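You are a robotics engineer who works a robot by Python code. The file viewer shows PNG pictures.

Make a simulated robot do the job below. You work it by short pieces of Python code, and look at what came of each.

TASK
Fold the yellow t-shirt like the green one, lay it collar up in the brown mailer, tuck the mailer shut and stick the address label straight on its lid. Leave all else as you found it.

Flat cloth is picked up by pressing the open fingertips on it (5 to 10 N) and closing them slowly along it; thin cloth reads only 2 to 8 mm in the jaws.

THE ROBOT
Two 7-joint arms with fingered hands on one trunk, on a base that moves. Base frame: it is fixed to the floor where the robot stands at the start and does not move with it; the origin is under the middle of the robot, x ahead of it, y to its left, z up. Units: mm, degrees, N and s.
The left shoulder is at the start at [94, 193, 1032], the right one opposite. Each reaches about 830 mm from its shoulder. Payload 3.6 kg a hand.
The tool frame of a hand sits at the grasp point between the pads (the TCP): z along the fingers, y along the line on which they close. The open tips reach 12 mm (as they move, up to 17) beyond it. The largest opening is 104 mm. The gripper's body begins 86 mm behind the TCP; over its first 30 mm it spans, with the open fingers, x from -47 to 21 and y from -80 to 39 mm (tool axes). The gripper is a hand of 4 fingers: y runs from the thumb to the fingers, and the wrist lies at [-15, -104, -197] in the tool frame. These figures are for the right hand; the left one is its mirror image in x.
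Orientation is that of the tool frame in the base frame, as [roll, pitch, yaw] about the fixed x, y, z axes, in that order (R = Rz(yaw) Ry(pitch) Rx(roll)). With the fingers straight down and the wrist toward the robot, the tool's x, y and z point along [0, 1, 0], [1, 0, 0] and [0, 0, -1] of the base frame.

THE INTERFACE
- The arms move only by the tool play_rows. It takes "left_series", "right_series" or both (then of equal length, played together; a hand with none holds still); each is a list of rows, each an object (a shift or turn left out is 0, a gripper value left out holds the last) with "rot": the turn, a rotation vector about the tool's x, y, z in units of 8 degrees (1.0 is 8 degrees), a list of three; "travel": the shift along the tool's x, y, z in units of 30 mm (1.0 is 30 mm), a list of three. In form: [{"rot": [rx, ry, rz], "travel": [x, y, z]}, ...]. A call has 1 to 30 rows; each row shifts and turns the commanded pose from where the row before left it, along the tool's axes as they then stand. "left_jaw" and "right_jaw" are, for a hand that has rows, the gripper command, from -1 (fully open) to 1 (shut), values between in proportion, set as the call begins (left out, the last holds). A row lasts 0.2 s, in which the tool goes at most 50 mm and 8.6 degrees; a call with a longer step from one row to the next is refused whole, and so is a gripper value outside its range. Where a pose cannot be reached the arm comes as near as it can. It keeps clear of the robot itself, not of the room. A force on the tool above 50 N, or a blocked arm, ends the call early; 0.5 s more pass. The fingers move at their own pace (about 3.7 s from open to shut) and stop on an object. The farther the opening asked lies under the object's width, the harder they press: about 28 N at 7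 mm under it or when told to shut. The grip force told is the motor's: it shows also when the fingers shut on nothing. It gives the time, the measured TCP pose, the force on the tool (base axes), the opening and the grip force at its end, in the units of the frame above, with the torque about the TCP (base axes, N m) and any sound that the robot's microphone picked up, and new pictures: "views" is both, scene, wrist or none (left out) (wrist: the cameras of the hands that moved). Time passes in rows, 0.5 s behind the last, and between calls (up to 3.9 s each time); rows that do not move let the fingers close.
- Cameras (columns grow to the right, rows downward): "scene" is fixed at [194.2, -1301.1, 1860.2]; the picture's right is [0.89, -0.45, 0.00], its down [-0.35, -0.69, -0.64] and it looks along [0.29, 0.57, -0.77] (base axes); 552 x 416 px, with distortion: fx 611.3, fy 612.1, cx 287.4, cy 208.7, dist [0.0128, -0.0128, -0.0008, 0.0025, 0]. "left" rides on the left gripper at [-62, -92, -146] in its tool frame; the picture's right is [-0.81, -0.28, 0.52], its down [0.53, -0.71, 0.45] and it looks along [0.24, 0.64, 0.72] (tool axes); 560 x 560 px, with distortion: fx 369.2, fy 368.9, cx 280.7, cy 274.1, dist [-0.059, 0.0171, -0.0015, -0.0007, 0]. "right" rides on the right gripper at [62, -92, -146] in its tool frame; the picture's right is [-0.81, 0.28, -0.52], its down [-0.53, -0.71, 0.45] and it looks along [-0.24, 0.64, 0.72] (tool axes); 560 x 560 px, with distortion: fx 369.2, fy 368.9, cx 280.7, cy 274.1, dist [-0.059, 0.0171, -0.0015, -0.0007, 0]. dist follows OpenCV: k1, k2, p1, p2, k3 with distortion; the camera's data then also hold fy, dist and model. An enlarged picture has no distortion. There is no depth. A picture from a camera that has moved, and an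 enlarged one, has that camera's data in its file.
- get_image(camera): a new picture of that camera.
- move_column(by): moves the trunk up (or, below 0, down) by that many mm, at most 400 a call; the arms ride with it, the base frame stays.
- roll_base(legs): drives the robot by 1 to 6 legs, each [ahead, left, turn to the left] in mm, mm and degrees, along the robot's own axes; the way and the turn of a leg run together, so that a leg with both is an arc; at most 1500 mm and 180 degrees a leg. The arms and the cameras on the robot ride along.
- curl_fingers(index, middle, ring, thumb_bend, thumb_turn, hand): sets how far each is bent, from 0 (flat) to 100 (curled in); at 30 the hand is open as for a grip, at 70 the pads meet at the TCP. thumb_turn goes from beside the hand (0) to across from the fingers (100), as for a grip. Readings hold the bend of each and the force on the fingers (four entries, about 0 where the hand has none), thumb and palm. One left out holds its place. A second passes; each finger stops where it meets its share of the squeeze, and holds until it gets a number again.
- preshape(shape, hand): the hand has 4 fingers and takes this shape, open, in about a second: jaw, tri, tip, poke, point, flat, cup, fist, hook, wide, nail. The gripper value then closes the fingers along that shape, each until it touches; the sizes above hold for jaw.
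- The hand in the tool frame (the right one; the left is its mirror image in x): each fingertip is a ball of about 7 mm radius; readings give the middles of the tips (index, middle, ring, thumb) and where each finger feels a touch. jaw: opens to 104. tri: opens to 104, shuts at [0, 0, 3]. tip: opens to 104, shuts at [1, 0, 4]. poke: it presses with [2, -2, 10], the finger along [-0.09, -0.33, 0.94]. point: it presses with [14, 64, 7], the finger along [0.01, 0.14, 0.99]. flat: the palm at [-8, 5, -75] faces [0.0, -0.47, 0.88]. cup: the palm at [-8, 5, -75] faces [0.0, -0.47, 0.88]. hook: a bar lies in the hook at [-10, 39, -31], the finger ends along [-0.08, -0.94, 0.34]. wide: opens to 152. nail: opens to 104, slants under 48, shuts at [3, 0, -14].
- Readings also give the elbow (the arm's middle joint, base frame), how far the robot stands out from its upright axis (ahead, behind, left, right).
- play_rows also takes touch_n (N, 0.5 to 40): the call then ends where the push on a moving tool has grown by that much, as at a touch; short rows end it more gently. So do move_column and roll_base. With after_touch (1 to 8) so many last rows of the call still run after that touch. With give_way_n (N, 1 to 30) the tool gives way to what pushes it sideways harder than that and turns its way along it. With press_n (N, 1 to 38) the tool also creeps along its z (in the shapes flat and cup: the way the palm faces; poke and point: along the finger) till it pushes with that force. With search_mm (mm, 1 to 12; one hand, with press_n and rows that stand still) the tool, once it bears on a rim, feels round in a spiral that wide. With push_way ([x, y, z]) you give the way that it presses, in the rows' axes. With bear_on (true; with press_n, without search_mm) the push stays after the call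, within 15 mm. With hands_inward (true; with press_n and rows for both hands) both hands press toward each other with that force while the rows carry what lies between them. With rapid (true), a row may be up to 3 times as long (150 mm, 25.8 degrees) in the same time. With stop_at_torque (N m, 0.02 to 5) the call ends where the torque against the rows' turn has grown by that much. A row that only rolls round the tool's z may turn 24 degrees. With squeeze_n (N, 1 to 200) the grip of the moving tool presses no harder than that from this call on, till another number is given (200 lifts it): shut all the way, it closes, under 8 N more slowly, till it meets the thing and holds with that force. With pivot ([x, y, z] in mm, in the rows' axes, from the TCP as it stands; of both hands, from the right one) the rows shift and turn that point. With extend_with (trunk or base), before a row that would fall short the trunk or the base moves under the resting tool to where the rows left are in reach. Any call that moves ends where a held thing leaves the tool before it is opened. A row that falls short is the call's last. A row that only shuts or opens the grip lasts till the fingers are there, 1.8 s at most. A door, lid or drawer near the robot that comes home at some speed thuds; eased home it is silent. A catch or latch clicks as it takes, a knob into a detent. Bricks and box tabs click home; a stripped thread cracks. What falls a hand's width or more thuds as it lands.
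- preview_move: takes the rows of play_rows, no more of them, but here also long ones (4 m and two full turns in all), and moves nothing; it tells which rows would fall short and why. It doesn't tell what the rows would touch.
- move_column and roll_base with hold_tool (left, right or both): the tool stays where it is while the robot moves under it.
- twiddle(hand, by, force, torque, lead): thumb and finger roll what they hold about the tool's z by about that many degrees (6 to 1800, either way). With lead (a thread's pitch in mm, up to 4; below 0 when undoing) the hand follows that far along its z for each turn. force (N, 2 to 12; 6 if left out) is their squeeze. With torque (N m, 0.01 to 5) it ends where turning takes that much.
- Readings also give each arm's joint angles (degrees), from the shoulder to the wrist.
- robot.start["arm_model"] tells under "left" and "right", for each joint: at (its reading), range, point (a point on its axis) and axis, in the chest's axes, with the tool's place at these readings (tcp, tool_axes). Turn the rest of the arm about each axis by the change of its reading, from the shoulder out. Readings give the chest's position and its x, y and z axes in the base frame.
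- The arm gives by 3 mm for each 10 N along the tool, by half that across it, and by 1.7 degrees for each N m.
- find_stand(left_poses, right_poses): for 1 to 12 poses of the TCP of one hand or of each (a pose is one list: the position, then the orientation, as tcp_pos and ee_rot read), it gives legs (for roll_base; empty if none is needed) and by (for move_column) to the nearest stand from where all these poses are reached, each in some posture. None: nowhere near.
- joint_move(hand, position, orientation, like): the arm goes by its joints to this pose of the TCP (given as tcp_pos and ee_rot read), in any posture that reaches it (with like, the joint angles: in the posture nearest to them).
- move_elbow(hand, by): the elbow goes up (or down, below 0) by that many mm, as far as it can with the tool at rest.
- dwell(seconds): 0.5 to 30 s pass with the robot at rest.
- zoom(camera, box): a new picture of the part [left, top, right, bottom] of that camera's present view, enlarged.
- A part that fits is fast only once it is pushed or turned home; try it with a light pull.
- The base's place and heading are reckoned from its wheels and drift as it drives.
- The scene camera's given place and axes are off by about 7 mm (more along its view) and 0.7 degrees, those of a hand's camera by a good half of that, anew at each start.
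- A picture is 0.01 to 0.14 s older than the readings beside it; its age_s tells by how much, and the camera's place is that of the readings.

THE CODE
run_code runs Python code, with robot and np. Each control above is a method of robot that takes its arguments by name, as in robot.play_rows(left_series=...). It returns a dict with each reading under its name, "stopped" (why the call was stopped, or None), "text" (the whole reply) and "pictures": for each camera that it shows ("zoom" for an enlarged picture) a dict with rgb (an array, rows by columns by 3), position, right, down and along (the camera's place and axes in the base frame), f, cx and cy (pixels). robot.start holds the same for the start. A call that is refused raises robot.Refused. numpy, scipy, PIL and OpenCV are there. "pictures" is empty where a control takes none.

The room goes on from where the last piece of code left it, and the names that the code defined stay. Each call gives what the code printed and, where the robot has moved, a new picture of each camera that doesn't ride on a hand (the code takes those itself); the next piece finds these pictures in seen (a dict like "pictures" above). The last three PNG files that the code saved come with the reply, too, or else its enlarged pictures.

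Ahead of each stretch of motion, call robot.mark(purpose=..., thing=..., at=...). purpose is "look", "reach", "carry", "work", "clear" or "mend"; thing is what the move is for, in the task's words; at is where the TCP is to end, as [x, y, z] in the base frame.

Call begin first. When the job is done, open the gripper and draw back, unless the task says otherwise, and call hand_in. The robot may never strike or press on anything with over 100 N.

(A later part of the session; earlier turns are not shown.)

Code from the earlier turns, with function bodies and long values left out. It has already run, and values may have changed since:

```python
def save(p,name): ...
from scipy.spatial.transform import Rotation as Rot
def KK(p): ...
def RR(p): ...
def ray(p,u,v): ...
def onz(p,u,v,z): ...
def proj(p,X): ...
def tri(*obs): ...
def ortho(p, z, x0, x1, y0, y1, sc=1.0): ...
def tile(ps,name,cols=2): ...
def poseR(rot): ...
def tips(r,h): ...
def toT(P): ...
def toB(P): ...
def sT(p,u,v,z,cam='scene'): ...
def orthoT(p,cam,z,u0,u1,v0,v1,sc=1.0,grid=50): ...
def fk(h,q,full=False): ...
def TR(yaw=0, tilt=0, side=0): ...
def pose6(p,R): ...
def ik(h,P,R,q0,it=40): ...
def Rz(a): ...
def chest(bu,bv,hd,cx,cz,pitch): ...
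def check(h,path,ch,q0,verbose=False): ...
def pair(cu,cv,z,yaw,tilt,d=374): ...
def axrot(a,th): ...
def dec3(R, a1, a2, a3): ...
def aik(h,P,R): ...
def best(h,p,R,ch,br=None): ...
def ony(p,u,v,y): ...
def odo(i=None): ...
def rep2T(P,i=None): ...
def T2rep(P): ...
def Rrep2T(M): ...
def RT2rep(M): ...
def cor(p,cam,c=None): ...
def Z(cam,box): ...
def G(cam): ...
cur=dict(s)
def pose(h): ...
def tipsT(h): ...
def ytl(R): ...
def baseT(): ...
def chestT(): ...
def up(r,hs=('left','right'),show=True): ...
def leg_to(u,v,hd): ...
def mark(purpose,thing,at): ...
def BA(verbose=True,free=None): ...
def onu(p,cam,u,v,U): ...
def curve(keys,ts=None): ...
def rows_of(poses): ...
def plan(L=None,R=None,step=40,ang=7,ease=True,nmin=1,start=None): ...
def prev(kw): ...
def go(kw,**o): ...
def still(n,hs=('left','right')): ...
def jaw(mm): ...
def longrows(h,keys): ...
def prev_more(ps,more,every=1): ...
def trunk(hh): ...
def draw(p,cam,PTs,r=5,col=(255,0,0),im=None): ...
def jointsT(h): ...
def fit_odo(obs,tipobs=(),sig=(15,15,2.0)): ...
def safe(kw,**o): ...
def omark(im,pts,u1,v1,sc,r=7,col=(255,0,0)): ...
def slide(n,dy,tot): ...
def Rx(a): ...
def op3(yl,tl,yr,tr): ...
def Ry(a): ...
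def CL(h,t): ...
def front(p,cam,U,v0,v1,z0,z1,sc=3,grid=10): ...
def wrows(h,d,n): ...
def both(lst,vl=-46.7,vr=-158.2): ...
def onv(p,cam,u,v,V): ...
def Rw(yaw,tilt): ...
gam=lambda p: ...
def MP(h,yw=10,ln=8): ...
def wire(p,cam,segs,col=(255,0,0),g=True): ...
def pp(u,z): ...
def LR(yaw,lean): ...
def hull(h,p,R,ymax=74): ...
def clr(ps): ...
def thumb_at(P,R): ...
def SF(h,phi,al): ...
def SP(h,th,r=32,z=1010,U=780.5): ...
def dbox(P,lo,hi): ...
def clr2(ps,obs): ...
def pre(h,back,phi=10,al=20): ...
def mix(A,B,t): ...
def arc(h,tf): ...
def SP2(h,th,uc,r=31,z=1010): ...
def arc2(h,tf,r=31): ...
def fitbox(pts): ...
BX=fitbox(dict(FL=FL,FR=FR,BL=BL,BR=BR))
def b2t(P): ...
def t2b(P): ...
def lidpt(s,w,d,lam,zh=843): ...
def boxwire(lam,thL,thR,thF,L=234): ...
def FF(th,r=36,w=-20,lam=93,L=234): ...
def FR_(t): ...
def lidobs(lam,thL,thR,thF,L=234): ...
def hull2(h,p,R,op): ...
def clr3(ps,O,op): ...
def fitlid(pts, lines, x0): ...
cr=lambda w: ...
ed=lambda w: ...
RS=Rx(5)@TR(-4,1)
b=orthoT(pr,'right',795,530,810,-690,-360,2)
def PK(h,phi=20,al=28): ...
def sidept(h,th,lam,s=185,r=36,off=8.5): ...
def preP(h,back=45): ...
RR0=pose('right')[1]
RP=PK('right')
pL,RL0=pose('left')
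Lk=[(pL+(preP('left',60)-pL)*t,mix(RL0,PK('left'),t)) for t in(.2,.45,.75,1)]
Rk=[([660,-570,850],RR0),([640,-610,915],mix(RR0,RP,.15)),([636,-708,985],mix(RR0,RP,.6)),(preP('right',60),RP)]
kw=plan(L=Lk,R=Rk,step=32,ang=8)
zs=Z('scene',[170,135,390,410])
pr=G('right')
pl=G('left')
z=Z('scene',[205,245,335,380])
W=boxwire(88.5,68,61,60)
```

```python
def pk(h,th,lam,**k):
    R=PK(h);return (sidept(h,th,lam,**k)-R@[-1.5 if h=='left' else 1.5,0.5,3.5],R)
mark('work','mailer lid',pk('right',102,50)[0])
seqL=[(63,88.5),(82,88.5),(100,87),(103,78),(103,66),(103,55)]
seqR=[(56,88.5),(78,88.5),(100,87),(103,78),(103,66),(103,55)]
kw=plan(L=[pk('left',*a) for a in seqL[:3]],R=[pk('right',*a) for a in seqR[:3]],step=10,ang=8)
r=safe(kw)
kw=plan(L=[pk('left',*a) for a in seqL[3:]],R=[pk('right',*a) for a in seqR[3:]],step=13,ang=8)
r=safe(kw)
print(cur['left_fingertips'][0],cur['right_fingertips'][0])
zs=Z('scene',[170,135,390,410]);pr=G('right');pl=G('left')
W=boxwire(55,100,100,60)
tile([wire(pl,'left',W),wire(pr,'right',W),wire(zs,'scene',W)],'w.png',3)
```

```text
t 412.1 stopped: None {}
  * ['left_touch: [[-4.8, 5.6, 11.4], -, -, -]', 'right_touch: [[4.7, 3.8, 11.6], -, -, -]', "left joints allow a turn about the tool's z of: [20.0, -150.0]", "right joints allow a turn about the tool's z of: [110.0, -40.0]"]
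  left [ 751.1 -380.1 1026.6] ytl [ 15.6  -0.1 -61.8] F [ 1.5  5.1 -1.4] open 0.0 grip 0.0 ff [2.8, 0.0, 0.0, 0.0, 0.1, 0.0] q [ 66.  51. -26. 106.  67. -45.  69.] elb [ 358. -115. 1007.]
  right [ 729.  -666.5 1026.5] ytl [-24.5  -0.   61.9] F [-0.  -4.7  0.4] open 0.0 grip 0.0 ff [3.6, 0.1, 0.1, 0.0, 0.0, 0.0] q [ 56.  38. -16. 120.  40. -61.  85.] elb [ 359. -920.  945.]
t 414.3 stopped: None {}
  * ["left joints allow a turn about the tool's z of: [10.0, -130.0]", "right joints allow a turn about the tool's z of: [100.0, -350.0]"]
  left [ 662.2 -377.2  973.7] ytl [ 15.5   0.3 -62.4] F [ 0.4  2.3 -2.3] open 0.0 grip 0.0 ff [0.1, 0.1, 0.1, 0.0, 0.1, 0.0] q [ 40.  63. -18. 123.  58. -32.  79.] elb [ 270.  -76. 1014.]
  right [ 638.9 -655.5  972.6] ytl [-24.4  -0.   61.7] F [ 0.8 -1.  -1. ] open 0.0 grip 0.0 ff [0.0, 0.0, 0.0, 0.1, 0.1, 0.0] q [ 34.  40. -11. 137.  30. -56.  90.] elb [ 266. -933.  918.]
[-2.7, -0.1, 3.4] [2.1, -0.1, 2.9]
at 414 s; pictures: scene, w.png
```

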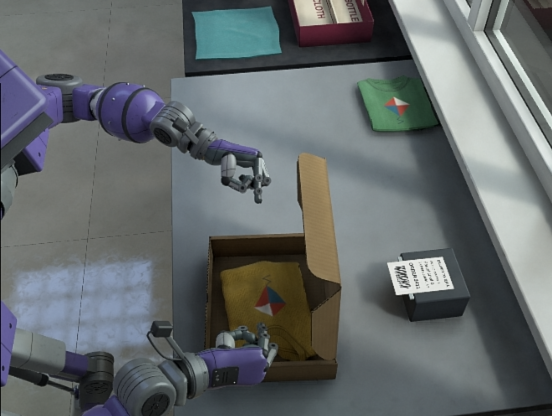

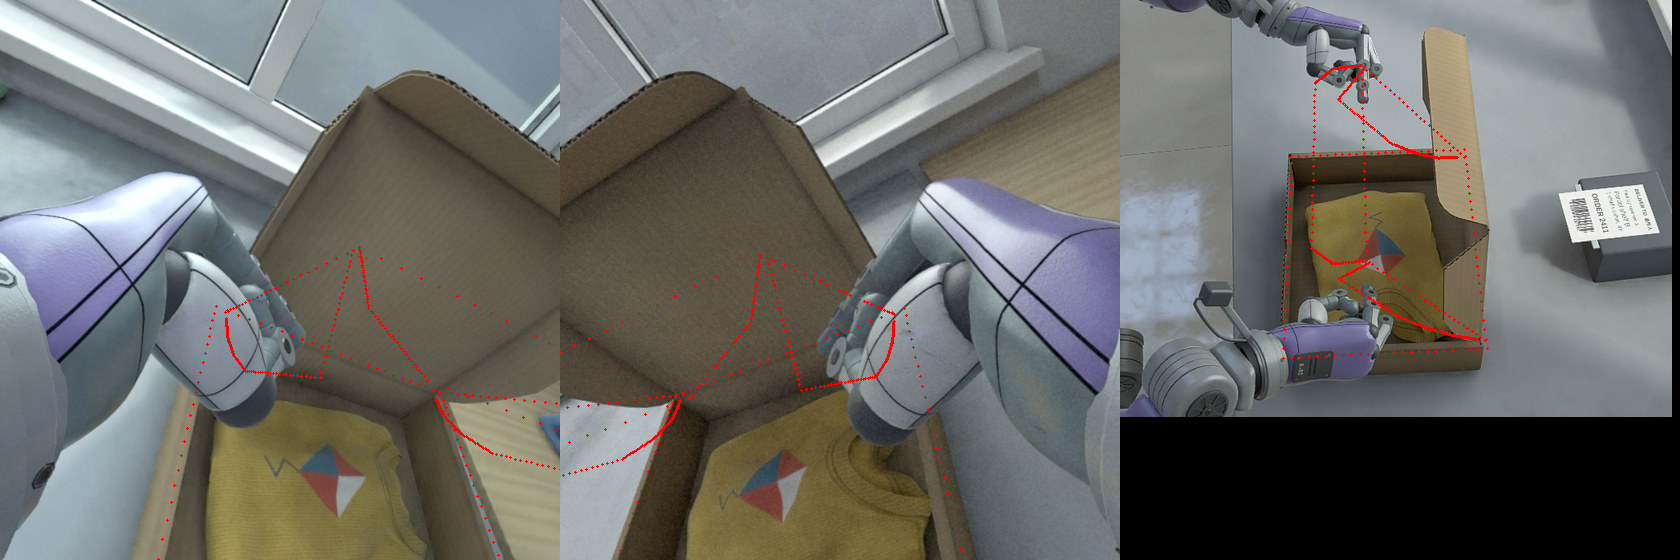

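```python
z2=Z('scene',[190,215,270,280]);z3=Z('scene',[280,330,360,395]);z5=Z('scene',[185,340,265,405]);z1=Z('scene',[280,135,380,300])
tile([gam(z2),gam(z3),gam(z5),gam(z1)],'z.png',2)
```

```text
at 414 s; pictures: z.png
```

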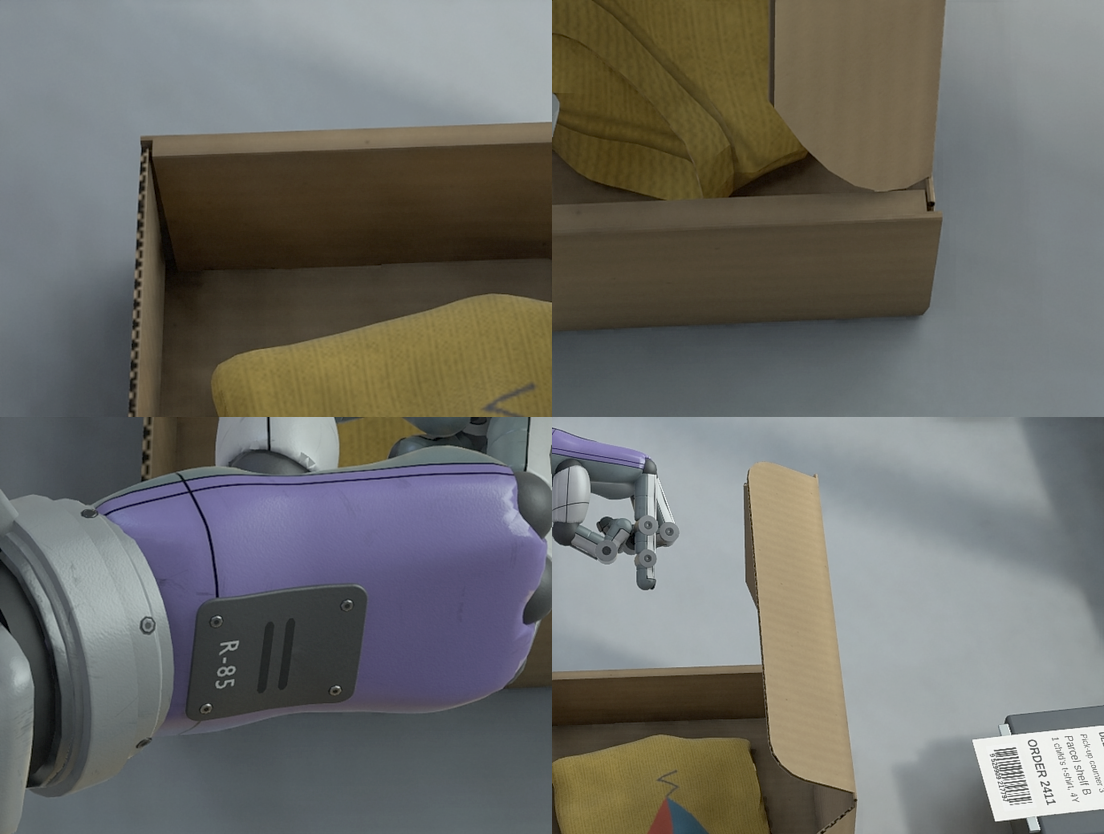

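```python
FL=sT(z2,141,137,845);BR=sT(z3,389,217,845);BRb=sT(z3,375,314,780);L2=sT(z2,551,123,845);R2=sT(z3,0,230,845);print(FL,BR,BRb,L2,R2)
BX=fitbox(dict(FL=FL,BR=(BR+BRb)/2));print(t2b(L2),t2b(R2))
x=fitlid([(pr,'right',180,88,cr(-137)),(pl,'left',369,88,cr(137)),(z1,'scene',304,378,cr(-137)),(z1,'scene',265,58,cr(137))],[(z1,'scene',205,200,ed(130),ed(-130)),(z1,'scene',215,310,ed(130),ed(-130))],[87,60])
W=boxwire(x[0],68,61,x[1])
tile([wire(pl,'left',W),wire(pr,'right',W),wire(zs,'scene',W)],'w.png',3)
def lidax(lam):
    o=lidpt(0,0,0,lam);return lidpt(1,0,0,lam)-o,lidpt(0,1,0,lam)-o,lidpt(0,0,1,lam)-o
def WG(h,lam,wT,dT=36.9,s0=188,be=22,al=20,D=49.6):
    sg=1 if h=='left' else -1;es,ew,edd=lidax(lam);b=np.radians(be);a=np.radians(al)
    y=-np.sin(b)*sg*ew-np.cos(b)*edd;z=np.cos(a)*(-np.cos(b)*sg*ew+np.sin(b)*edd)-np.sin(a)*es
    R=np.array([np.cross(y,z),y,z]).T
    return lidpt(s0,sg*wT,dT,lam)-R@[0,-D/2,3],R
ch=chestT()
for be,al in ((22,20),(22,35),(15,25),(10,25)):
    print(be,al,[[round(float(best(h,*WG(h,lam,wT,be=be,al=al),ch,-1)[0])) for lam,wT in((87,200),(87,139),(70,139),(50,139),(35,139),(20,139),(20,190))] for h in('left','right')])
```

```text
[ 558.6 -355.5  845. ] [ 773.9 -673.   845. ] [ 774.1 -671.8  780. ] [ 691.9 -366.9  845. ] [ 666. -663.  845.]
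box [ 784.4 -523.5   -4.6] res [ 0.5 -0.8 -0.5  0.8]
[-104.8  148.7  845. ] [-106.8 -148.6  845. ]
[88.5 63.5] [ 2.8  2.  -3.3 -0.6  0.   3.3 -0.6  0.4  0.3 -0.3]
22 20 [[-99, 35, 42, 44, 42, 36, 31], [47, 52, 49, 37, 35, 40, 44]]
22 35 [[35, 43, 52, 44, 41, 46, 41], [51, 57, 40, 25, 23, 29, 32]]
15 25 [[38, 45, 51, 50, 45, 38, 33], [55, 58, 40, 30, 31, 39, 41]]
10 25 [[43, 50, 54, 47, 46, 37, 32], [58, 53, 37, 28, 31, 37, 37]]
at 414 s; pictures: w.png
```

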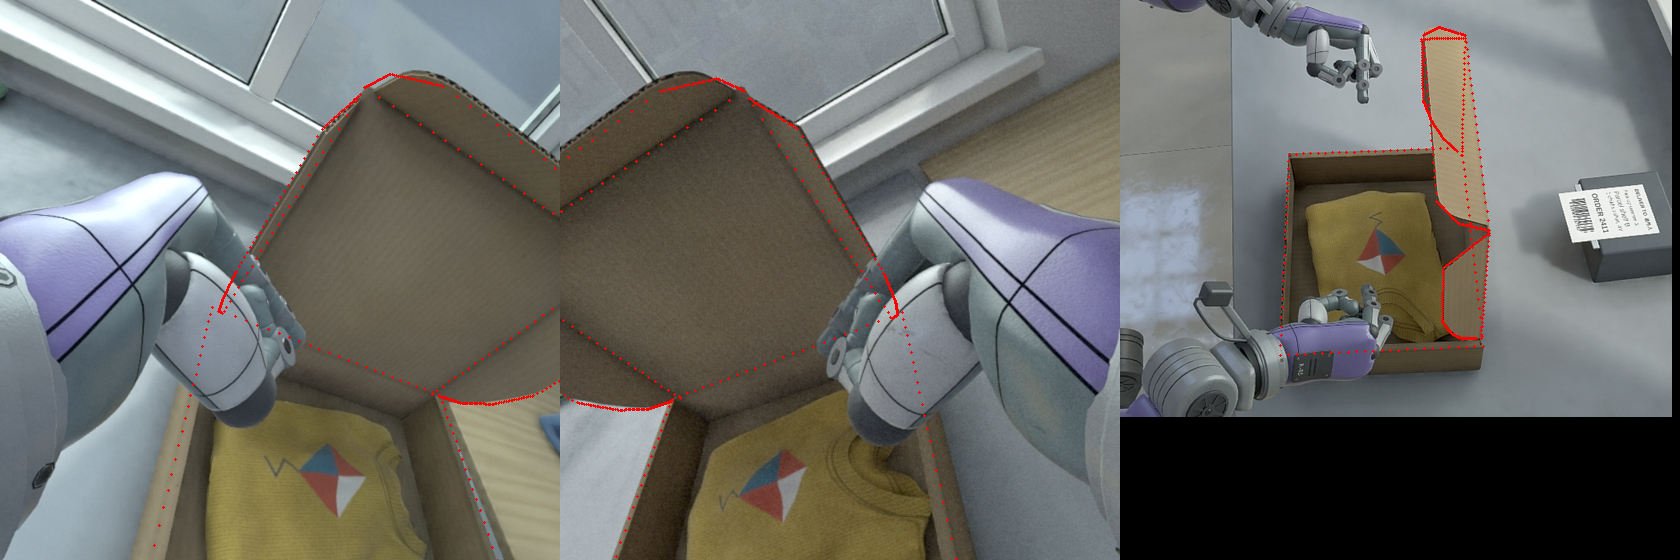

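```python
WK=dict(be=18,al=25,D=48.4)
mark('mend','mailer lid',WG('right',88.5,139,**WK)[0])
ks={}
for h in('left','right'):
    sg=1 if h=='left' else -1;p0,R0=pose(h);p1,R1=WG(h,88.5,215,33,**WK)
    ks[h]=[(p0+[18,sg*52,22],mix(R0,R1,.35)),(p1+[-38,sg*8,-12],mix(R0,R1,.7)),(p1,R1)]
kw=plan(L=ks['left'],R=ks['right'],step=24,ang=7);print(clr3(plan.last,lidobs(88.5,68,61,60),{'right':10,'left':10}))
prev_more(plan.last,{h:[WG(h,lam,wT,**WK) for lam,wT in((88,139),(70,139),(50,139),(35,139),(20,139),(20,190))] for h in('left','right')})
r=safe(kw)
for h in('left','right'): r=up(robot.preshape(shape='jaw',hand=h),[h],show=False)
ks={h:[WG(h,88.5,178,33,**WK)] for h in('left','right')}
kw=plan(L=ks['left'],R=ks['right'],step=4.2,ang=7);print(len(kw['left_series']))
r=safe(kw,left_jaw=jaw(33),right_jaw=jaw(33))
def tipsL(h,lam):
    es,ew,edd=lidax(lam);return ((tipsT(h)-lidpt(0,0,0,lam))@np.array([es,ew,edd]).T).round(1).tolist()
print(tipsL('left',88.5),tipsL('right',88.5))
zs=Z('scene',[170,135,390,410]);pr=G('right');pl=G('left')
W=boxwire(88.5,68,61,60)
tile([wire(pl,'left',W),wire(pr,'right',W),wire(zs,'scene',W)],'w.png',3)
```

```text
{'left': [47, 47, 50, 51, 45, 39, 40, 47, 50, 50], 'right': [50, 49, 48, 46, 42, 39, 42, 44, 45, 46]}
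preview 15 rows: every row is in reach
left fingertips at the last pose, as now bent (base frame): [[484.0, -513.0, 895.0], [498.0, -466.0, 909.0], [514.0, -457.0, 907.0], [483.0, -472.0, 910.0]]
right fingertips at the last pose, as now bent (base frame): [[345.0, -848.0, 895.0], [320.0, -891.0, 910.0], [325.0, -908.0, 907.0], [314.0, -876.0, 911.0]]
t 417.0 stopped: None {}
  * ["left joints allow a turn about the tool's z of: [0.0, -60.0]", "right joints allow a turn about the tool's z of: [110.0, -50.0]"]
  left [ 786.9 -314.  1030.8] ytl [-22.8   1.2 -64.7] F [ 0.8  1.6 -1.9] open 0.0 grip 0.2 ff [0.0, 0.1, 0.0, 0.0, 0.0, 0.0] q [106.  28. -33.  16. 109. -92. -16.] elb [ 495. -214. 1116.]
  right [ 753.6 -732.2 1031.8] ytl [13.2  1.4 64.7] F [ 0.2 -1.5 -1.3] open 0.0 grip 0.1 ff [0.1, 0.1, 0.0, 0.0, 0.0, 0.1] q [ 77.  41. -21.  72. 106. -70.  15.] elb [ 415. -933. 1015.]
10
t 422.1 stopped: None {}
  * ["left joints allow a turn about the tool's z of: [10.0, -70.0]", "right joints allow a turn about the tool's z of: [110.0, -60.0]"]
  left [ 785.  -349.4 1032. ] ytl [-22.7   1.3 -64.4] F [ 0.7  1.4 -2. ] open 33.1 grip 0.1 ff [0.1, 0.0, 0.1, 0.0, 0.0, 0.1] q [ 96.  31. -30.  38. 110. -85.  -5.] elb [ 477. -200. 1074.]
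  right [ 756.6 -695.4 1032.4] ytl [13.6  1.4 64.7] F [ 0.1 -1.2 -1.1] open 34.5 grip 0.1 ff [0.1, 0.0, 0.0, 0.0, 0.0, 0.0] q [ 77.  39. -23.  76. 103. -68.  18.] elb [ 423. -921. 1009.]
[[192.1, 160.3, -11.3], [177.7, 167.1, -14.8], [164.6, 176.8, -18.9], [188.3, 179.1, 32.4]] [[194.2, -160.8, -11.5], [178.0, -166.6, -13.7], [164.1, -178.4, -17.4], [189.0, -178.9, 32.9]]
at 422 s; pictures: scene, w.png
```

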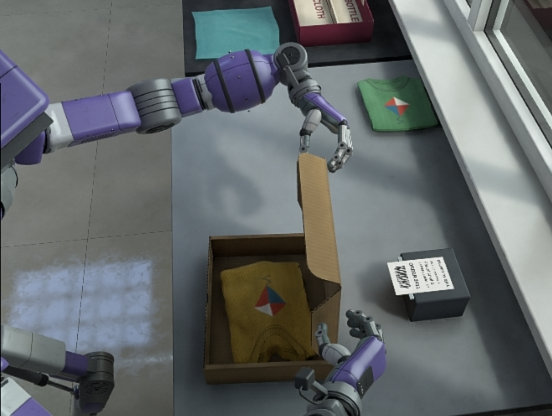

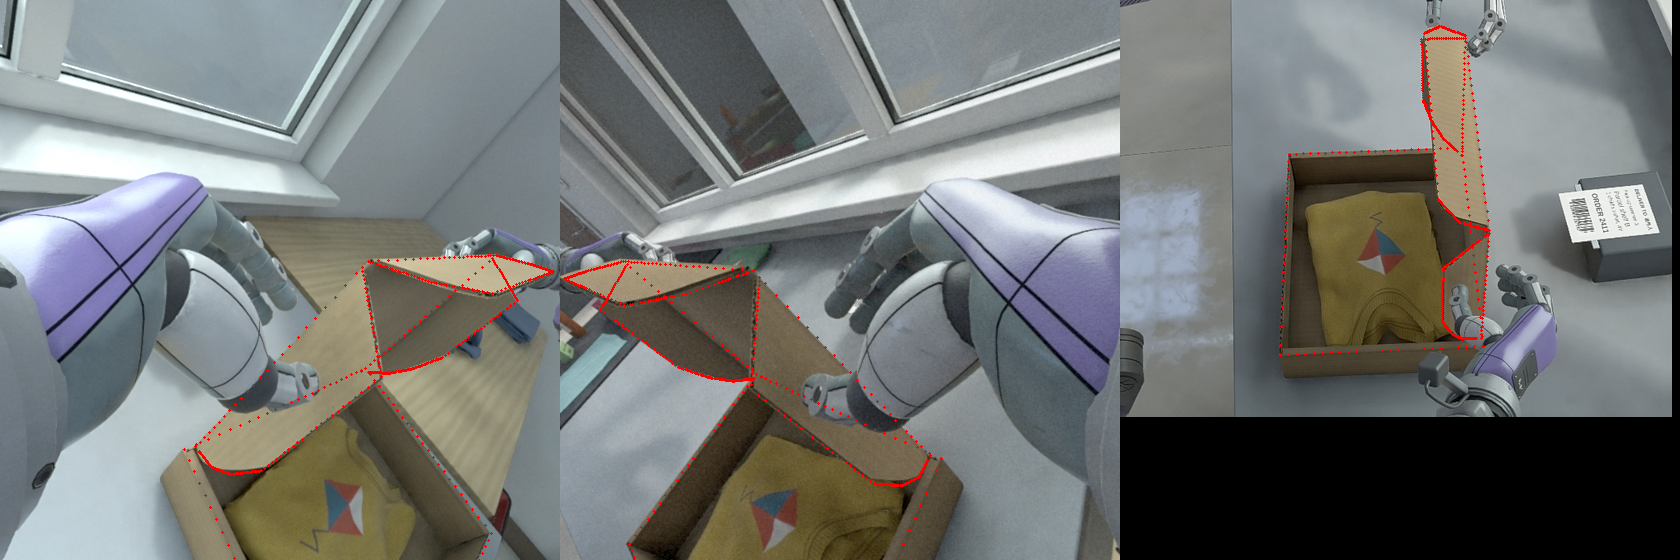

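```python
mark('work','mailer lid',WG('right',50,138,35,**WK)[0])
ks={h:[WG(h,88.5,155,33,**WK),WG(h,87.5,140,34,**WK)] for h in('left','right')}
kw=plan(L=ks['left'],R=ks['right'],step=8,ang=7)
r=safe(kw)
print(tipsL('left',87.5),tipsL('right',87.5))
ok=all(cur[h+'_finger forces'][4]>1 for h in('left','right'))
if ok:
    ks={h:[WG(h,lam,139,35,**WK) for lam in(78,68,58,50)] for h in('left','right')}
    kw=plan(L=ks['left'],R=ks['right'],step=14,ang=5)
    r=safe(kw)
    print(tipsL('left',50),tipsL('right',50))
zs=Z('scene',[170,135,390,410]);pr=G('right');pl=G('left')
W=boxwire(50 if ok else 87.5,98,98,60)
tile([wire(pl,'left',W),wire(pr,'right',W),wire(zs,'scene',W)],'w.png',3)
```

```text
t 423.7 stopped: None {}
  * ['left_touch: [-, -, -, [-2.2, -23.5, 10.3]]', 'right_touch: [-, -, -, [2.3, -27.7, 12.2]]', "left joints allow a turn about the tool's z of: [30.0, -90.0]", "right joints allow a turn about the tool's z of: [110.0, -70.0]"]
  left [ 776.7 -387.2 1032.3] ytl [-22.7   2.4 -63.9] F [ 0.5  4.  -1.8] open 33.3 grip 0.1 ff [0.0, 0.1, 0.1, 0.0, 2.5, 0.0] q [ 91.  33. -32.  53. 111. -77.   2.] elb [ 464. -192. 1050.]
  right [ 755.2 -657.2 1031.8] ytl [13.3  2.4 64.2] F [ 0.4 -3.5 -1.3] open 32.5 grip 0.1 ff [0.1, 0.0, 0.1, 0.0, 2.3, 0.0] q [ 77.  37. -26.  81. 100. -62.  22.] elb [ 425. -914. 1003.]
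[[192.8, 121.9, -9.4], [178.4, 128.7, -12.9], [165.3, 138.5, -17.1], [188.3, 141.0, 34.3]] [[193.9, -122.8, -10.4], [176.9, -128.9, -13.3], [163.9, -140.6, -16.2], [187.2, -140.8, 35.0]]
t 426.1 stopped: None {}
  * ['left_touch: [[-6.4, 16.9, 5.8], -, -, [-1.9, -23.0, 8.6]]', 'right_touch: [[7.6, 17.5, 6.5], -, -, [3.3, -24.2, 10.9]]', "left joints allow a turn about the tool's z of: [90.0, -210.0]", "right joints allow a turn about the tool's z of: [10.0, -170.0]"]
  left [ 664.9 -379.7  981.3] ytl [-27.2  37.8 -50.9] F [-0.3  4.  -1.7] open 33.3 grip 0.0 ff [0.6, 0.1, 0.1, 0.0, 2.2, 0.0] q [ 49.  42.  -8.  93. 122. -60. -32.] elb [ 322. -147.  944.]
  right [ 643.7 -646.6  981.3] ytl [18.5 37.7 50.2] F [ 1.1 -3.2  0.5] open 27.5 grip 0.3 ff [0.9, 0.0, 0.0, 0.0, 2.0, 0.0] q [ 38.  39.  -7. 113. 103. -42. -16.] elb [ 286. -930.  921.]
[[192.9, 120.5, -8.6], [178.4, 127.2, -12.1], [165.3, 136.9, -16.2], [188.5, 138.8, 35.4]] [[193.2, -120.8, -8.5], [178.4, -128.9, -9.7], [164.6, -140.5, -7.9], [187.5, -138.9, 33.2]]
at 426 s; pictures: scene, w.png
```

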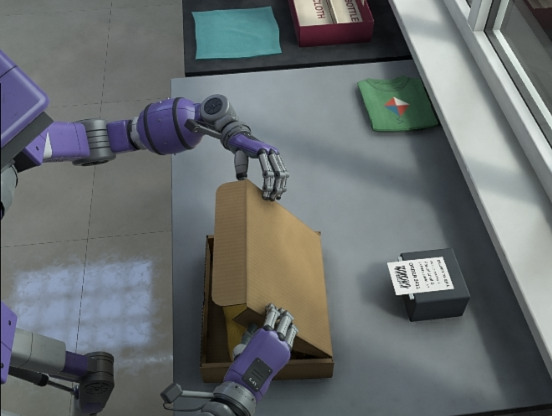

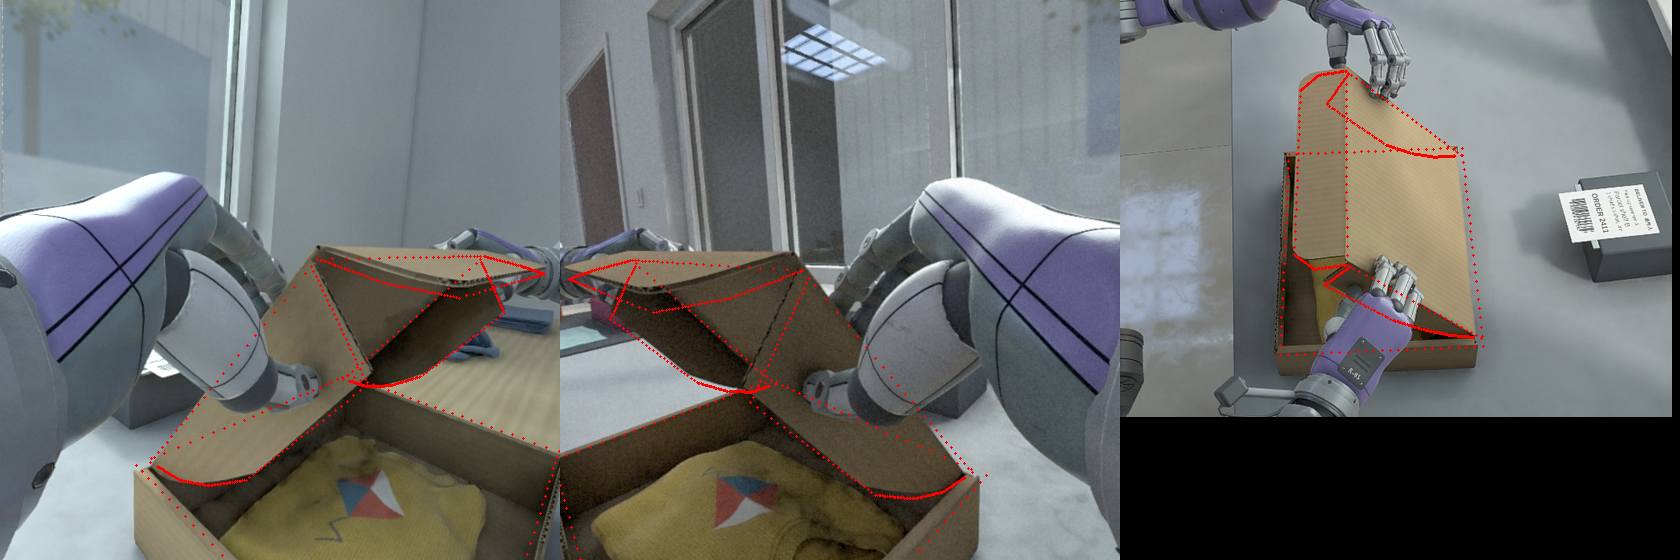

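```python
z2=Z('scene',[190,215,270,280]);z3=Z('scene',[280,330,360,395]);z5=Z('scene',[185,340,265,405])
zl=Z('left',[120,400,280,560]);zr=Z('right',[280,400,440,560])
tile([gam(z2),gam(z3),gam(z5),gam(zl),gam(zr)],'z.png',3)
```

```text
at 426 s; pictures: z.png
```

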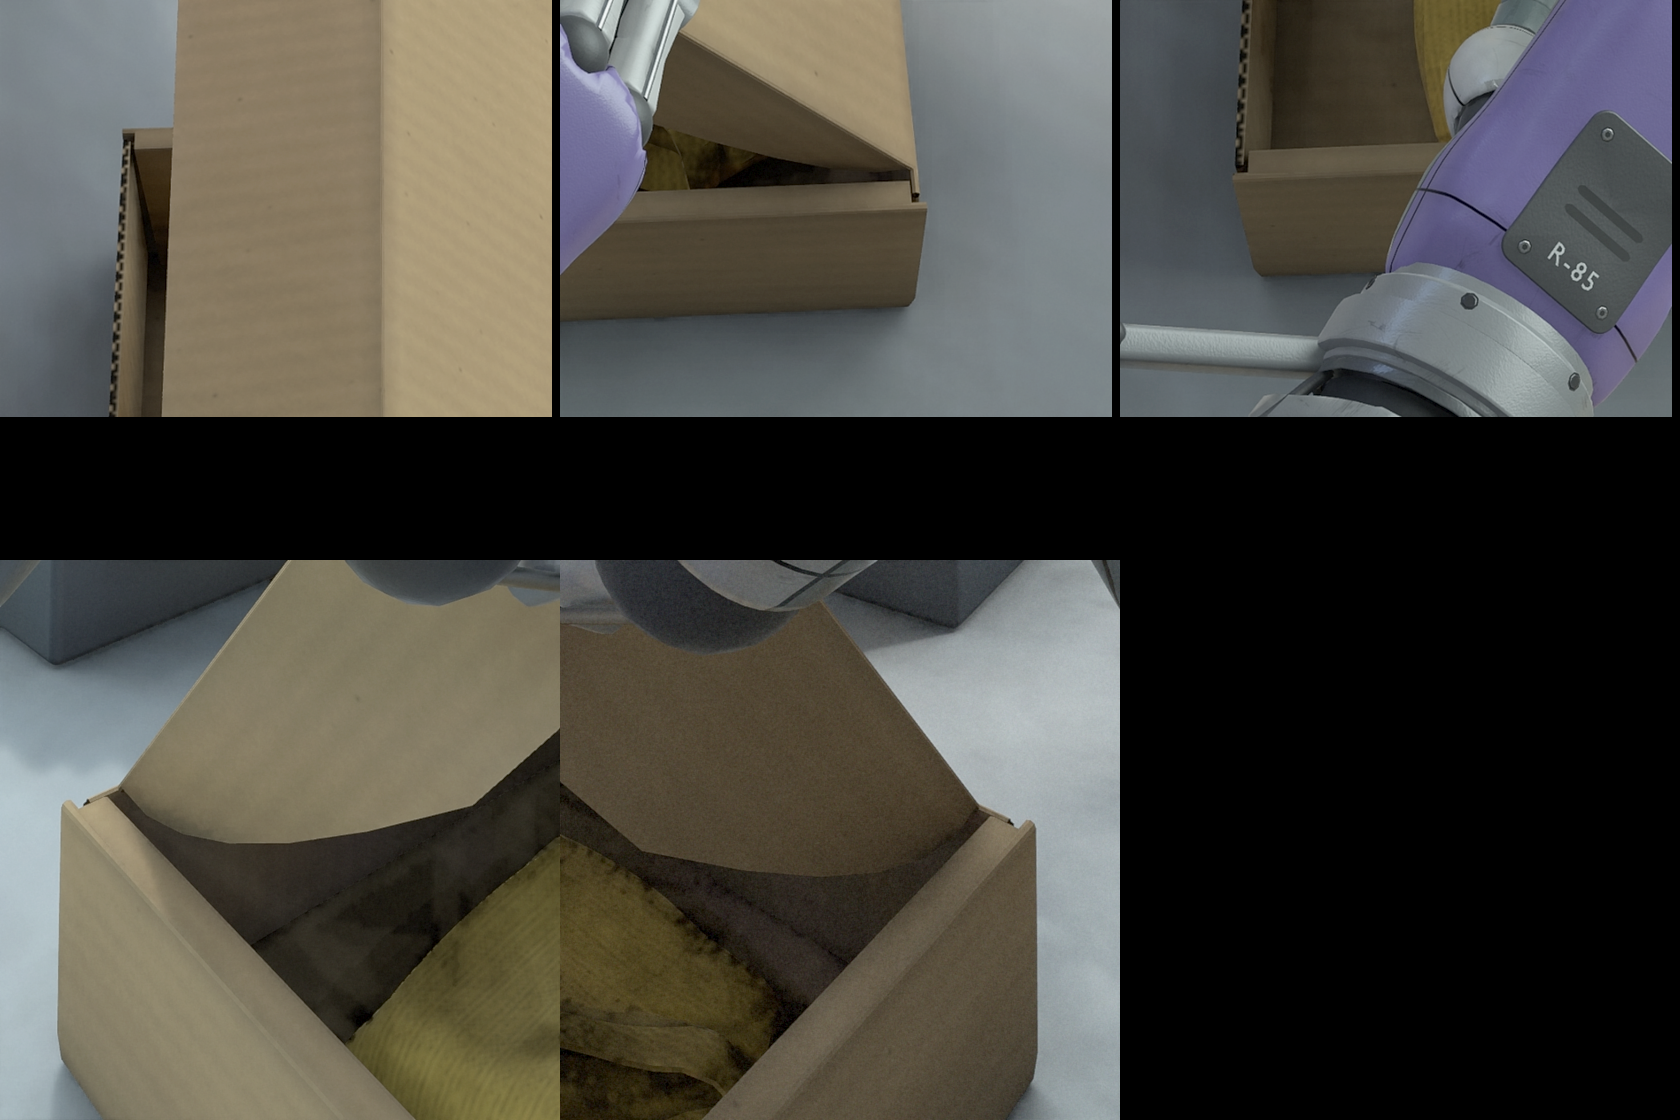

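```python
FL=sT(z2,124,129,845);BR=sT(z3,367,208,845);BRb=sT(z3,353,305,780);FR=sT(z5,115,178,845);print(FL,BR,BRb,FR)
BXo=BX.copy();BX=fitbox(dict(FL=FL,BR=(BR+BRb)/2,FR=FR))
sfc=lambda sg,i,s,d:(lambda x:lidpt(s,sg*(137+d*np.cos(np.radians(x[i]))),d*np.sin(np.radians(x[i])),x[0]))
x=fitlid([(pr,'right',236,254,cr(-137)),(pl,'left',317,247,cr(137)),(zl,'left',474,245,sfc(1,1,97,55)),(zr,'right',80,291,sfc(-1,2,97,55)),(pl,'left',372,372,sfc(1,1,211,55)),(pr,'right',185,388,sfc(-1,2,211,55))],[],[52,95,95])
print(tipsL('left',x[0]),tipsL('right',x[0]))
W=boxwire(x[0],x[1],x[2],60)
tile([wire(pl,'left',W),wire(pr,'right',W),wire(zs,'scene',W)],'w.png',3)
```

```text
[ 553.3 -351.5  845. ] [ 768.3 -669.5  845. ] [ 768.2 -668.2  780. ] [ 529.1 -649.3  845. ]
box [ 778.7 -520.1   -4.7] res [ 0.4 -1.2 -0.6  0.6  0.3  0.6]
[ 51.9 105.7 101.1] [ 0.5  2.  -1.6  0.2 -1.3  0.5  0.5  1.8  0.9 -2.1 -2.9 -1.3]
[[189.5, 117.5, -6.6], [175.1, 124.3, -10.6], [162.2, 134.0, -15.1], [183.6, 135.7, 37.3]] [[189.6, -123.8, -6.7], [174.9, -131.9, -8.4], [161.0, -143.5, -7.1], [182.5, -141.9, 34.7]]
at 426 s; pictures: w.png
```

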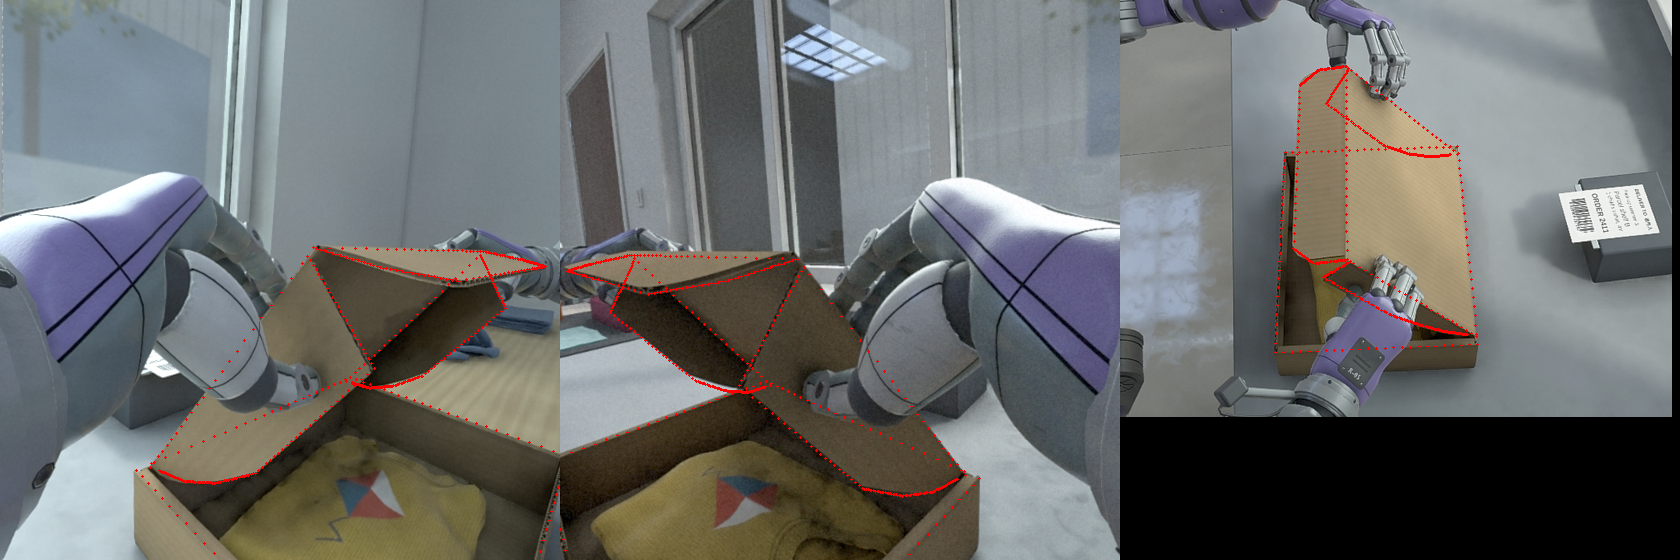

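```python
def swing(h,dl):
    p,R=pose(h);o=lidpt(0,0,0,0);M=Rot.from_rotvec(Rz(BX[2])@[0,1,0]*np.radians(dl)).as_matrix()
    return o+M@(p-o),M@R
print(swing('left',-32)[0])
mark('work','mailer lid',swing('right',-32)[0])
ks={h:[swing(h,-d) for d in(8,16,24,32)] for h in('left','right')}
kw=plan(L=ks['left'],R=ks['right'],step=11,ang=4)
r=safe(kw,touch_n=7)
print(tipsL('left',20),tipsL('right',20))
zs=Z('scene',[170,135,390,410]);pr=G('right');pl=G('left')
W=boxwire(20,104,101,60)
tile([wire(pl,'left',W),wire(pr,'right',W),wire(zs,'scene',W)],'w.png',3)
```

```text
[ 610.8 -375.3  894.1]
t 430.7 stopped: None {}
  * ['left_touch: [[-7.1, 18.1, 4.7], -, -, [-2.3, -21.1, 8.3]]', 'right_touch: [[6.7, 16.5, 6.3], -, -, [2.2, -24.9, 11.7]]', "left joints allow a turn about the tool's z of: [110.0, -70.0]", "right joints allow a turn about the tool's z of: [40.0, -140.0]"]
  left [ 611.1 -375.1  893.7] ytl [-50.7  65.1 -21.8] F [-0.1  4.2 -2.2] open 32.2 grip 0.0 ff [0.7, 0.0, 0.1, 0.0, 2.2, 0.0] q [ 33.  27.   6.  87. 129. -75. -80.] elb [ 263. -207.  881.]
  right [ 588.9 -641.6  894.4] ytl [41.5 64.9 21.9] F [ 1.2 -3.6 -0.2] open 27.8 grip 0.5 ff [1.1, 0.1, 0.1, 0.0, 2.2, 0.0] q [ 21.  18.   5. 106. 119. -58. -79.] elb [ 205. -836.  859.]
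[[189.1, 117.7, -6.2], [174.8, 124.4, -10.2], [161.8, 134.2, -14.8], [183.0, 135.6, 37.4]] [[190.6, -123.8, -6.9], [176.2, -130.9, -8.7], [161.4, -142.9, -6.6], [182.7, -141.4, 35.2]]
at 431 s; pictures: scene, w.png
```

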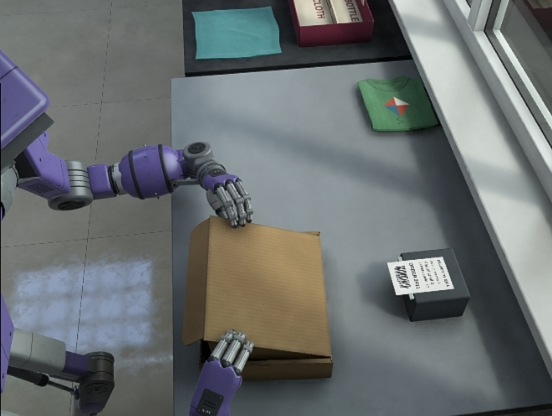

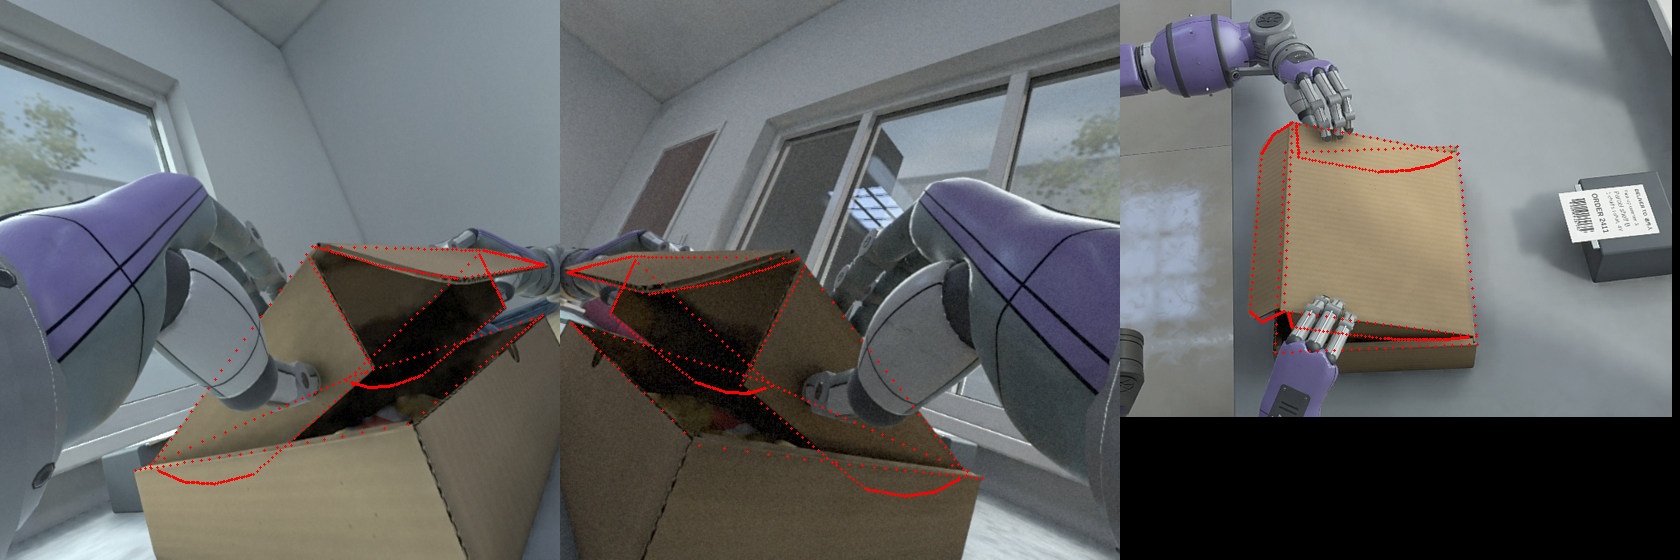

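```python
def TK(lam,th,r=43,w=-8,D=67.6,yaw=20,lean=12,gap=0,dfi=-8.5,L=234):
    # right hand template: thumb on front flap, index on lid top
    t=np.radians(th);o=8.5+gap
    T=lidpt(L+r*np.cos(t)+o*np.sin(t),w,r*np.sin(t)-o*np.cos(t),lam)
    es,ew,edd=lidax(lam);O=lidpt(0,0,0,lam)
    def Rr(tl): return Rz(BX[2])@Rx(lean)@TR(yaw,tl)
    def f(tl):
        R=Rr(tl);return min((T+R@[x,D,z_]-O)@(-edd) for x,z_ in((6,1),(-11,1),(-28,-2)))+dfi
    from scipy.optimize import brentq
    tl=brentq(f,-30,80);R=Rr(tl);TK.tl=tl
    return T-R@[0,-D/2,2.5],R
def BRC(gap=0,lean=15,w=0,zz=830):
    R=Rz(BX[2])@LR(-90,lean)
    return b2t([1+9+3+gap+(843-zz)*np.tan(np.radians(lean)),w,zz]),R
ch=chestT()
for yaw,lean in ((0,0),(20,12),(30,15),(15,20),(0,20)):
    o=[]
    for lam,th in((20,60),(18,104),(11,104)):
        p,R=TK(lam,th,yaw=yaw,lean=lean);m,q,e=best('right',p,R,ch,-1);o.append((p.round().tolist(),round(TK.tl),round(float(m)),(p+R@[-15,-104,-197]).round().tolist()))
    print(yaw,lean,o)
for lean in (10,15,20,25): print(lean,BRC(lean=lean)[0],best('left',*BRC(lean=lean),ch,-1))
```

```text
0 0 [([552.0, -510.0, 915.0], 19, 11, [389.0, -511.0, 1068.0]), ([572.0, -511.0, 894.0], 33, 16, [376.0, -510.0, 1001.0]), ([567.0, -511.0, 868.0], 40, 21, [359.0, -509.0, 950.0])]
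20 12 [([551.0, -501.0, 916.0], 17, 3, [402.0, -589.0, 1057.0]), ([571.0, -506.0, 894.0], 32, 8, [388.0, -593.0, 988.0]), ([566.0, -508.0, 869.0], 40, 13, [370.0, -592.0, 933.0])]
30 15 [([549.0, -497.0, 917.0], 14, 3, [417.0, -614.0, 1053.0]), ([570.0, -502.0, 895.0], 29, 8, [405.0, -623.0, 983.0]), ([565.0, -504.0, 869.0], 37, 13, [387.0, -625.0, 930.0])]
15 20 [([551.0, -507.0, 917.0], 20, 1, [388.0, -599.0, 1040.0]), ([569.0, -513.0, 897.0], 39, 10, [368.0, -590.0, 957.0]), ([562.0, -515.0, 872.0], 49, 19, [350.0, -581.0, 894.0])]
0 20 [([548.0, -516.0, 919.0], 29, 4, [358.0, -556.0, 1028.0]), ([562.0, -520.0, 900.0], 53, 19, [341.0, -529.0, 928.0]), ([556.0, -521.0, 873.0], 62, 31, [332.0, -516.0, 868.0])]
10 [ 794.  -521.4  830. ] (np.float64(34.829995318531076), array([106.2,  11.8, -89.6,  38.5, 119.5, -59.8, -84.2]), array([ 518.6, -313.7, 1086. ]))
15 [ 795.2 -521.5  830. ] (np.float64(39.654366040142975), array([105.8,  16.7, -90.1,  48.7, 116.2, -52.7, -81.7]), array([ 513.9, -287.7, 1084.5]))
20 [ 796.4 -521.6  830. ] (np.float64(43.26765065334632), array([105.2,  20.3, -90.6,  56.3, 112.4, -46.3, -79.7]), array([ 508.7, -268.5, 1082.5]))
25 [ 797.7 -521.7  830. ] (np.float64(46.17173801231178), array([104.5,  23.2, -91. ,  62.5, 108.1, -40.4, -77.9]), array([ 503.3, -253.3, 1079.7]))
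at 431 s; pictures: none, as the robot has not moved
```

```python
es,ew,edd=lidax(20)
pL,RL0=pose('left');pR,RR0=pose('right')
TKK=dict(yaw=5,lean=0,w=0,dfi=-7.5)
pT,RT_=TK(20,60,gap=5,**TKK)
e1=dict(L=[(pL+ew*11,RL0)],R=[(pR-ew*7,RR0)])
st={'left':(pL+ew*11,RL0),'right':(pR-ew*7,RR0)}
Rk=[(pR-ew*45+[0,0,12],RR0),(b2t([-160,-140,965]),mix(RR0,RT_,.35)),(b2t([-195,-50,978]),mix(RR0,RT_,.75)),(pT+[0,0,30],RT_),(pT,RT_)]
kw=plan(R=Rk,step=26,ang=7,start={'right':st['right']})
print(clr3(plan.last,lidobs(20,88,88,60),{'right':45}))
print([round(float(best('right',*a,ch,-1)[0])) for a in plan.last['right']])
ps_={'right':[pose('right')]+list(plan.last['right'])}
prev_more(ps_,{'right':[TK(19,80,**TKK),TK(18,106,**TKK),TK(11,104,**TKK)]})
```

```text
{'right': [3, 7, 23, 32, 36, 27, 24, 25, 27, 29, 30, 29, 31, 31, 32, 23, 7, -3]}
[38, 39, 39, 37, 31, 23, 15, 9, 4, -99, -99, -99, -99, 2, 7, 10, 11, 11]
preview 21 rows: right hand would fall short: row 10, 11, 12, 13, 14, 15, 16, 17, 18, 19 (row 10: joint 4 at its end (1 is at the shoulder); short by 3.0 mm and 1.0 degrees; another posture of the arm reaches the last pose; with extend_with the robot looks for a place from which the rows are in reach)
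right fingertips at the last pose, as now bent (base frame): [[408.0, -664.0, 878.0], [402.0, -680.0, 878.0], [390.0, -694.0, 877.0], [371.0, -659.0, 850.0]]
at 431 s; pictures: scene
```

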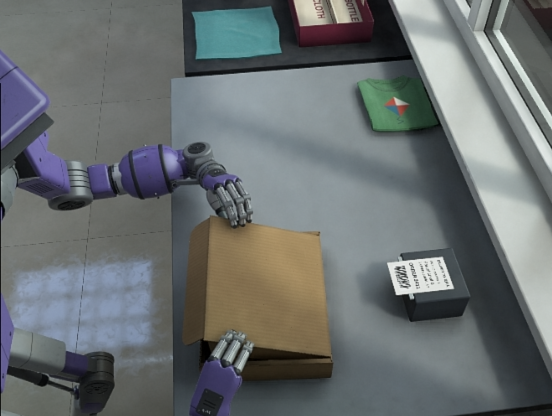

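```python
b,hd=baseT();print(b,hd,chestT()[0],chest(*b,hd,*trunk(130))[0])
P=list(plan.last['right'])
for hh in (170,200,230):
    c2=chest(*b,hd,*trunk(hh))
    print(hh,[round(float(best('right',*a,c2,-1)[0])) for a in P+[TK(18,106,**TKK),TK(11,104,**TKK)]],'L',round(float(best('left',*st['left'],c2,-1)[0])),[round(float(best('left',*BRC(lean=l),c2,-1)[0])) for l in(15,20,25,30)])
```

```text
[ 147.2 -542.2] 0.25594891089848915 [ 198.8 -543.5 1165. ] [ 203.2 -542.  1165.3]
170 [41, 40, 40, 41, 38, 29, 20, 14, 8, 4, 0, -99, 0, 4, 9, 12, 13, 14, 20, 25] L 35 [36, 40, 43, 46]
200 [39, 39, 39, 39, 42, 34, 25, 18, 13, 8, 4, 3, 3, 7, 12, 15, 16, 17, 24, 30] L 32 [25, 36, 40, 43]
230 [38, 39, 39, 39, 41, 40, 31, 23, 18, 13, 9, 7, 7, 10, 15, 18, 20, 21, 29, 36] L 31 [-99, 23, 35, 38]
at 431 s; pictures: none, as the robot has not moved
```

```python
mark('work','mailer lid',pR-ew*7)
r=safe(plan(**e1,step=4))
r=up(robot.move_column(by=90,hold_tool='both'))
print(tipsL('left',20),tipsL('right',20),chestT()[0])
zs=Z('scene',[170,180,390,410]);pr=G('right');pl=G('left')
W=boxwire(20,88,88,60)
tile([wire(pl,'left',W),wire(pr,'right',W),wire(zs,'scene',W)],'w.png',3)
```

```text
t 431.9 stopped: None {}
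  * ['left_touch: [[-7.1, 17.9, 6.7], -, -, [-3.4, -27.2, 12.4]]', 'right_touch: [[6.1, 16.8, 5.7], -, -, [3.1, -27.2, 11.8]]', "left joints allow a turn about the tool's z of: [110.0, -70.0]", "right joints allow a turn about the tool's z of: [40.0, -140.0]"]
  left [ 612.4 -364.5  893.6] ytl [-50.8  65.1 -21.8] F [ 0.7  3.1 -1.8] open 31.0 grip 0.0 ff [0.8, 0.0, 0.1, 0.0, 0.9, 0.0] q [ 34.  28.   6.  85. 130. -76. -81.] elb [ 266. -203.  883.]
  right [ 588.6 -648.3  894.3] ytl [41.5 64.9 21.9] F [ 0.8 -2.2 -0.4] open 27.5 grip 0.6 ff [1.0, 0.0, 0.1, 0.1, 1.3, 0.0] q [ 21.  19.   6. 106. 120. -58. -79.] elb [ 203. -838.  859.]
t 434.0 stopped: None {}
  * ['left_touch: [-, -, -, [-2.6, -28.5, 12.1]]', 'right_touch: [[7.3, 17.1, 6.3], -, -, [3.3, -27.8, 12.4]]']
  left [ 611.6 -364.5  892.6] ytl [-50.7  65.1 -22. ] F [ 0.7  3.2 -2.5] open 33.1 grip 0.2 ff [0.1, 0.1, 0.0, 0.1, 0.8, 0.0] q [  35.   23.    1.   53.  127.  -88. -100.] elb [ 296. -230.  987.]
  right [ 588.4 -648.5  892.9] ytl [41.9 64.7 21.2] F [ 1.2 -1.8 -0.5] open 27.5 grip 1.0 ff [1.1, 0.1, 0.0, 0.1, 0.6, 0.1] q [ 18.  14.   4.  79. 122. -69. -97.] elb [ 216. -812.  952.]
[[190.1, 129.3, -6.3], [174.7, 135.1, -9.0], [161.8, 144.8, -13.6], [183.8, 146.1, 39.2]] [[190.0, -130.7, -5.4], [175.7, -137.8, -7.3], [161.0, -149.9, -5.3], [183.4, -148.5, 36.6]] [ 169.1 -543.6 1261. ]
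at 434 s; pictures: scene, w.png
```

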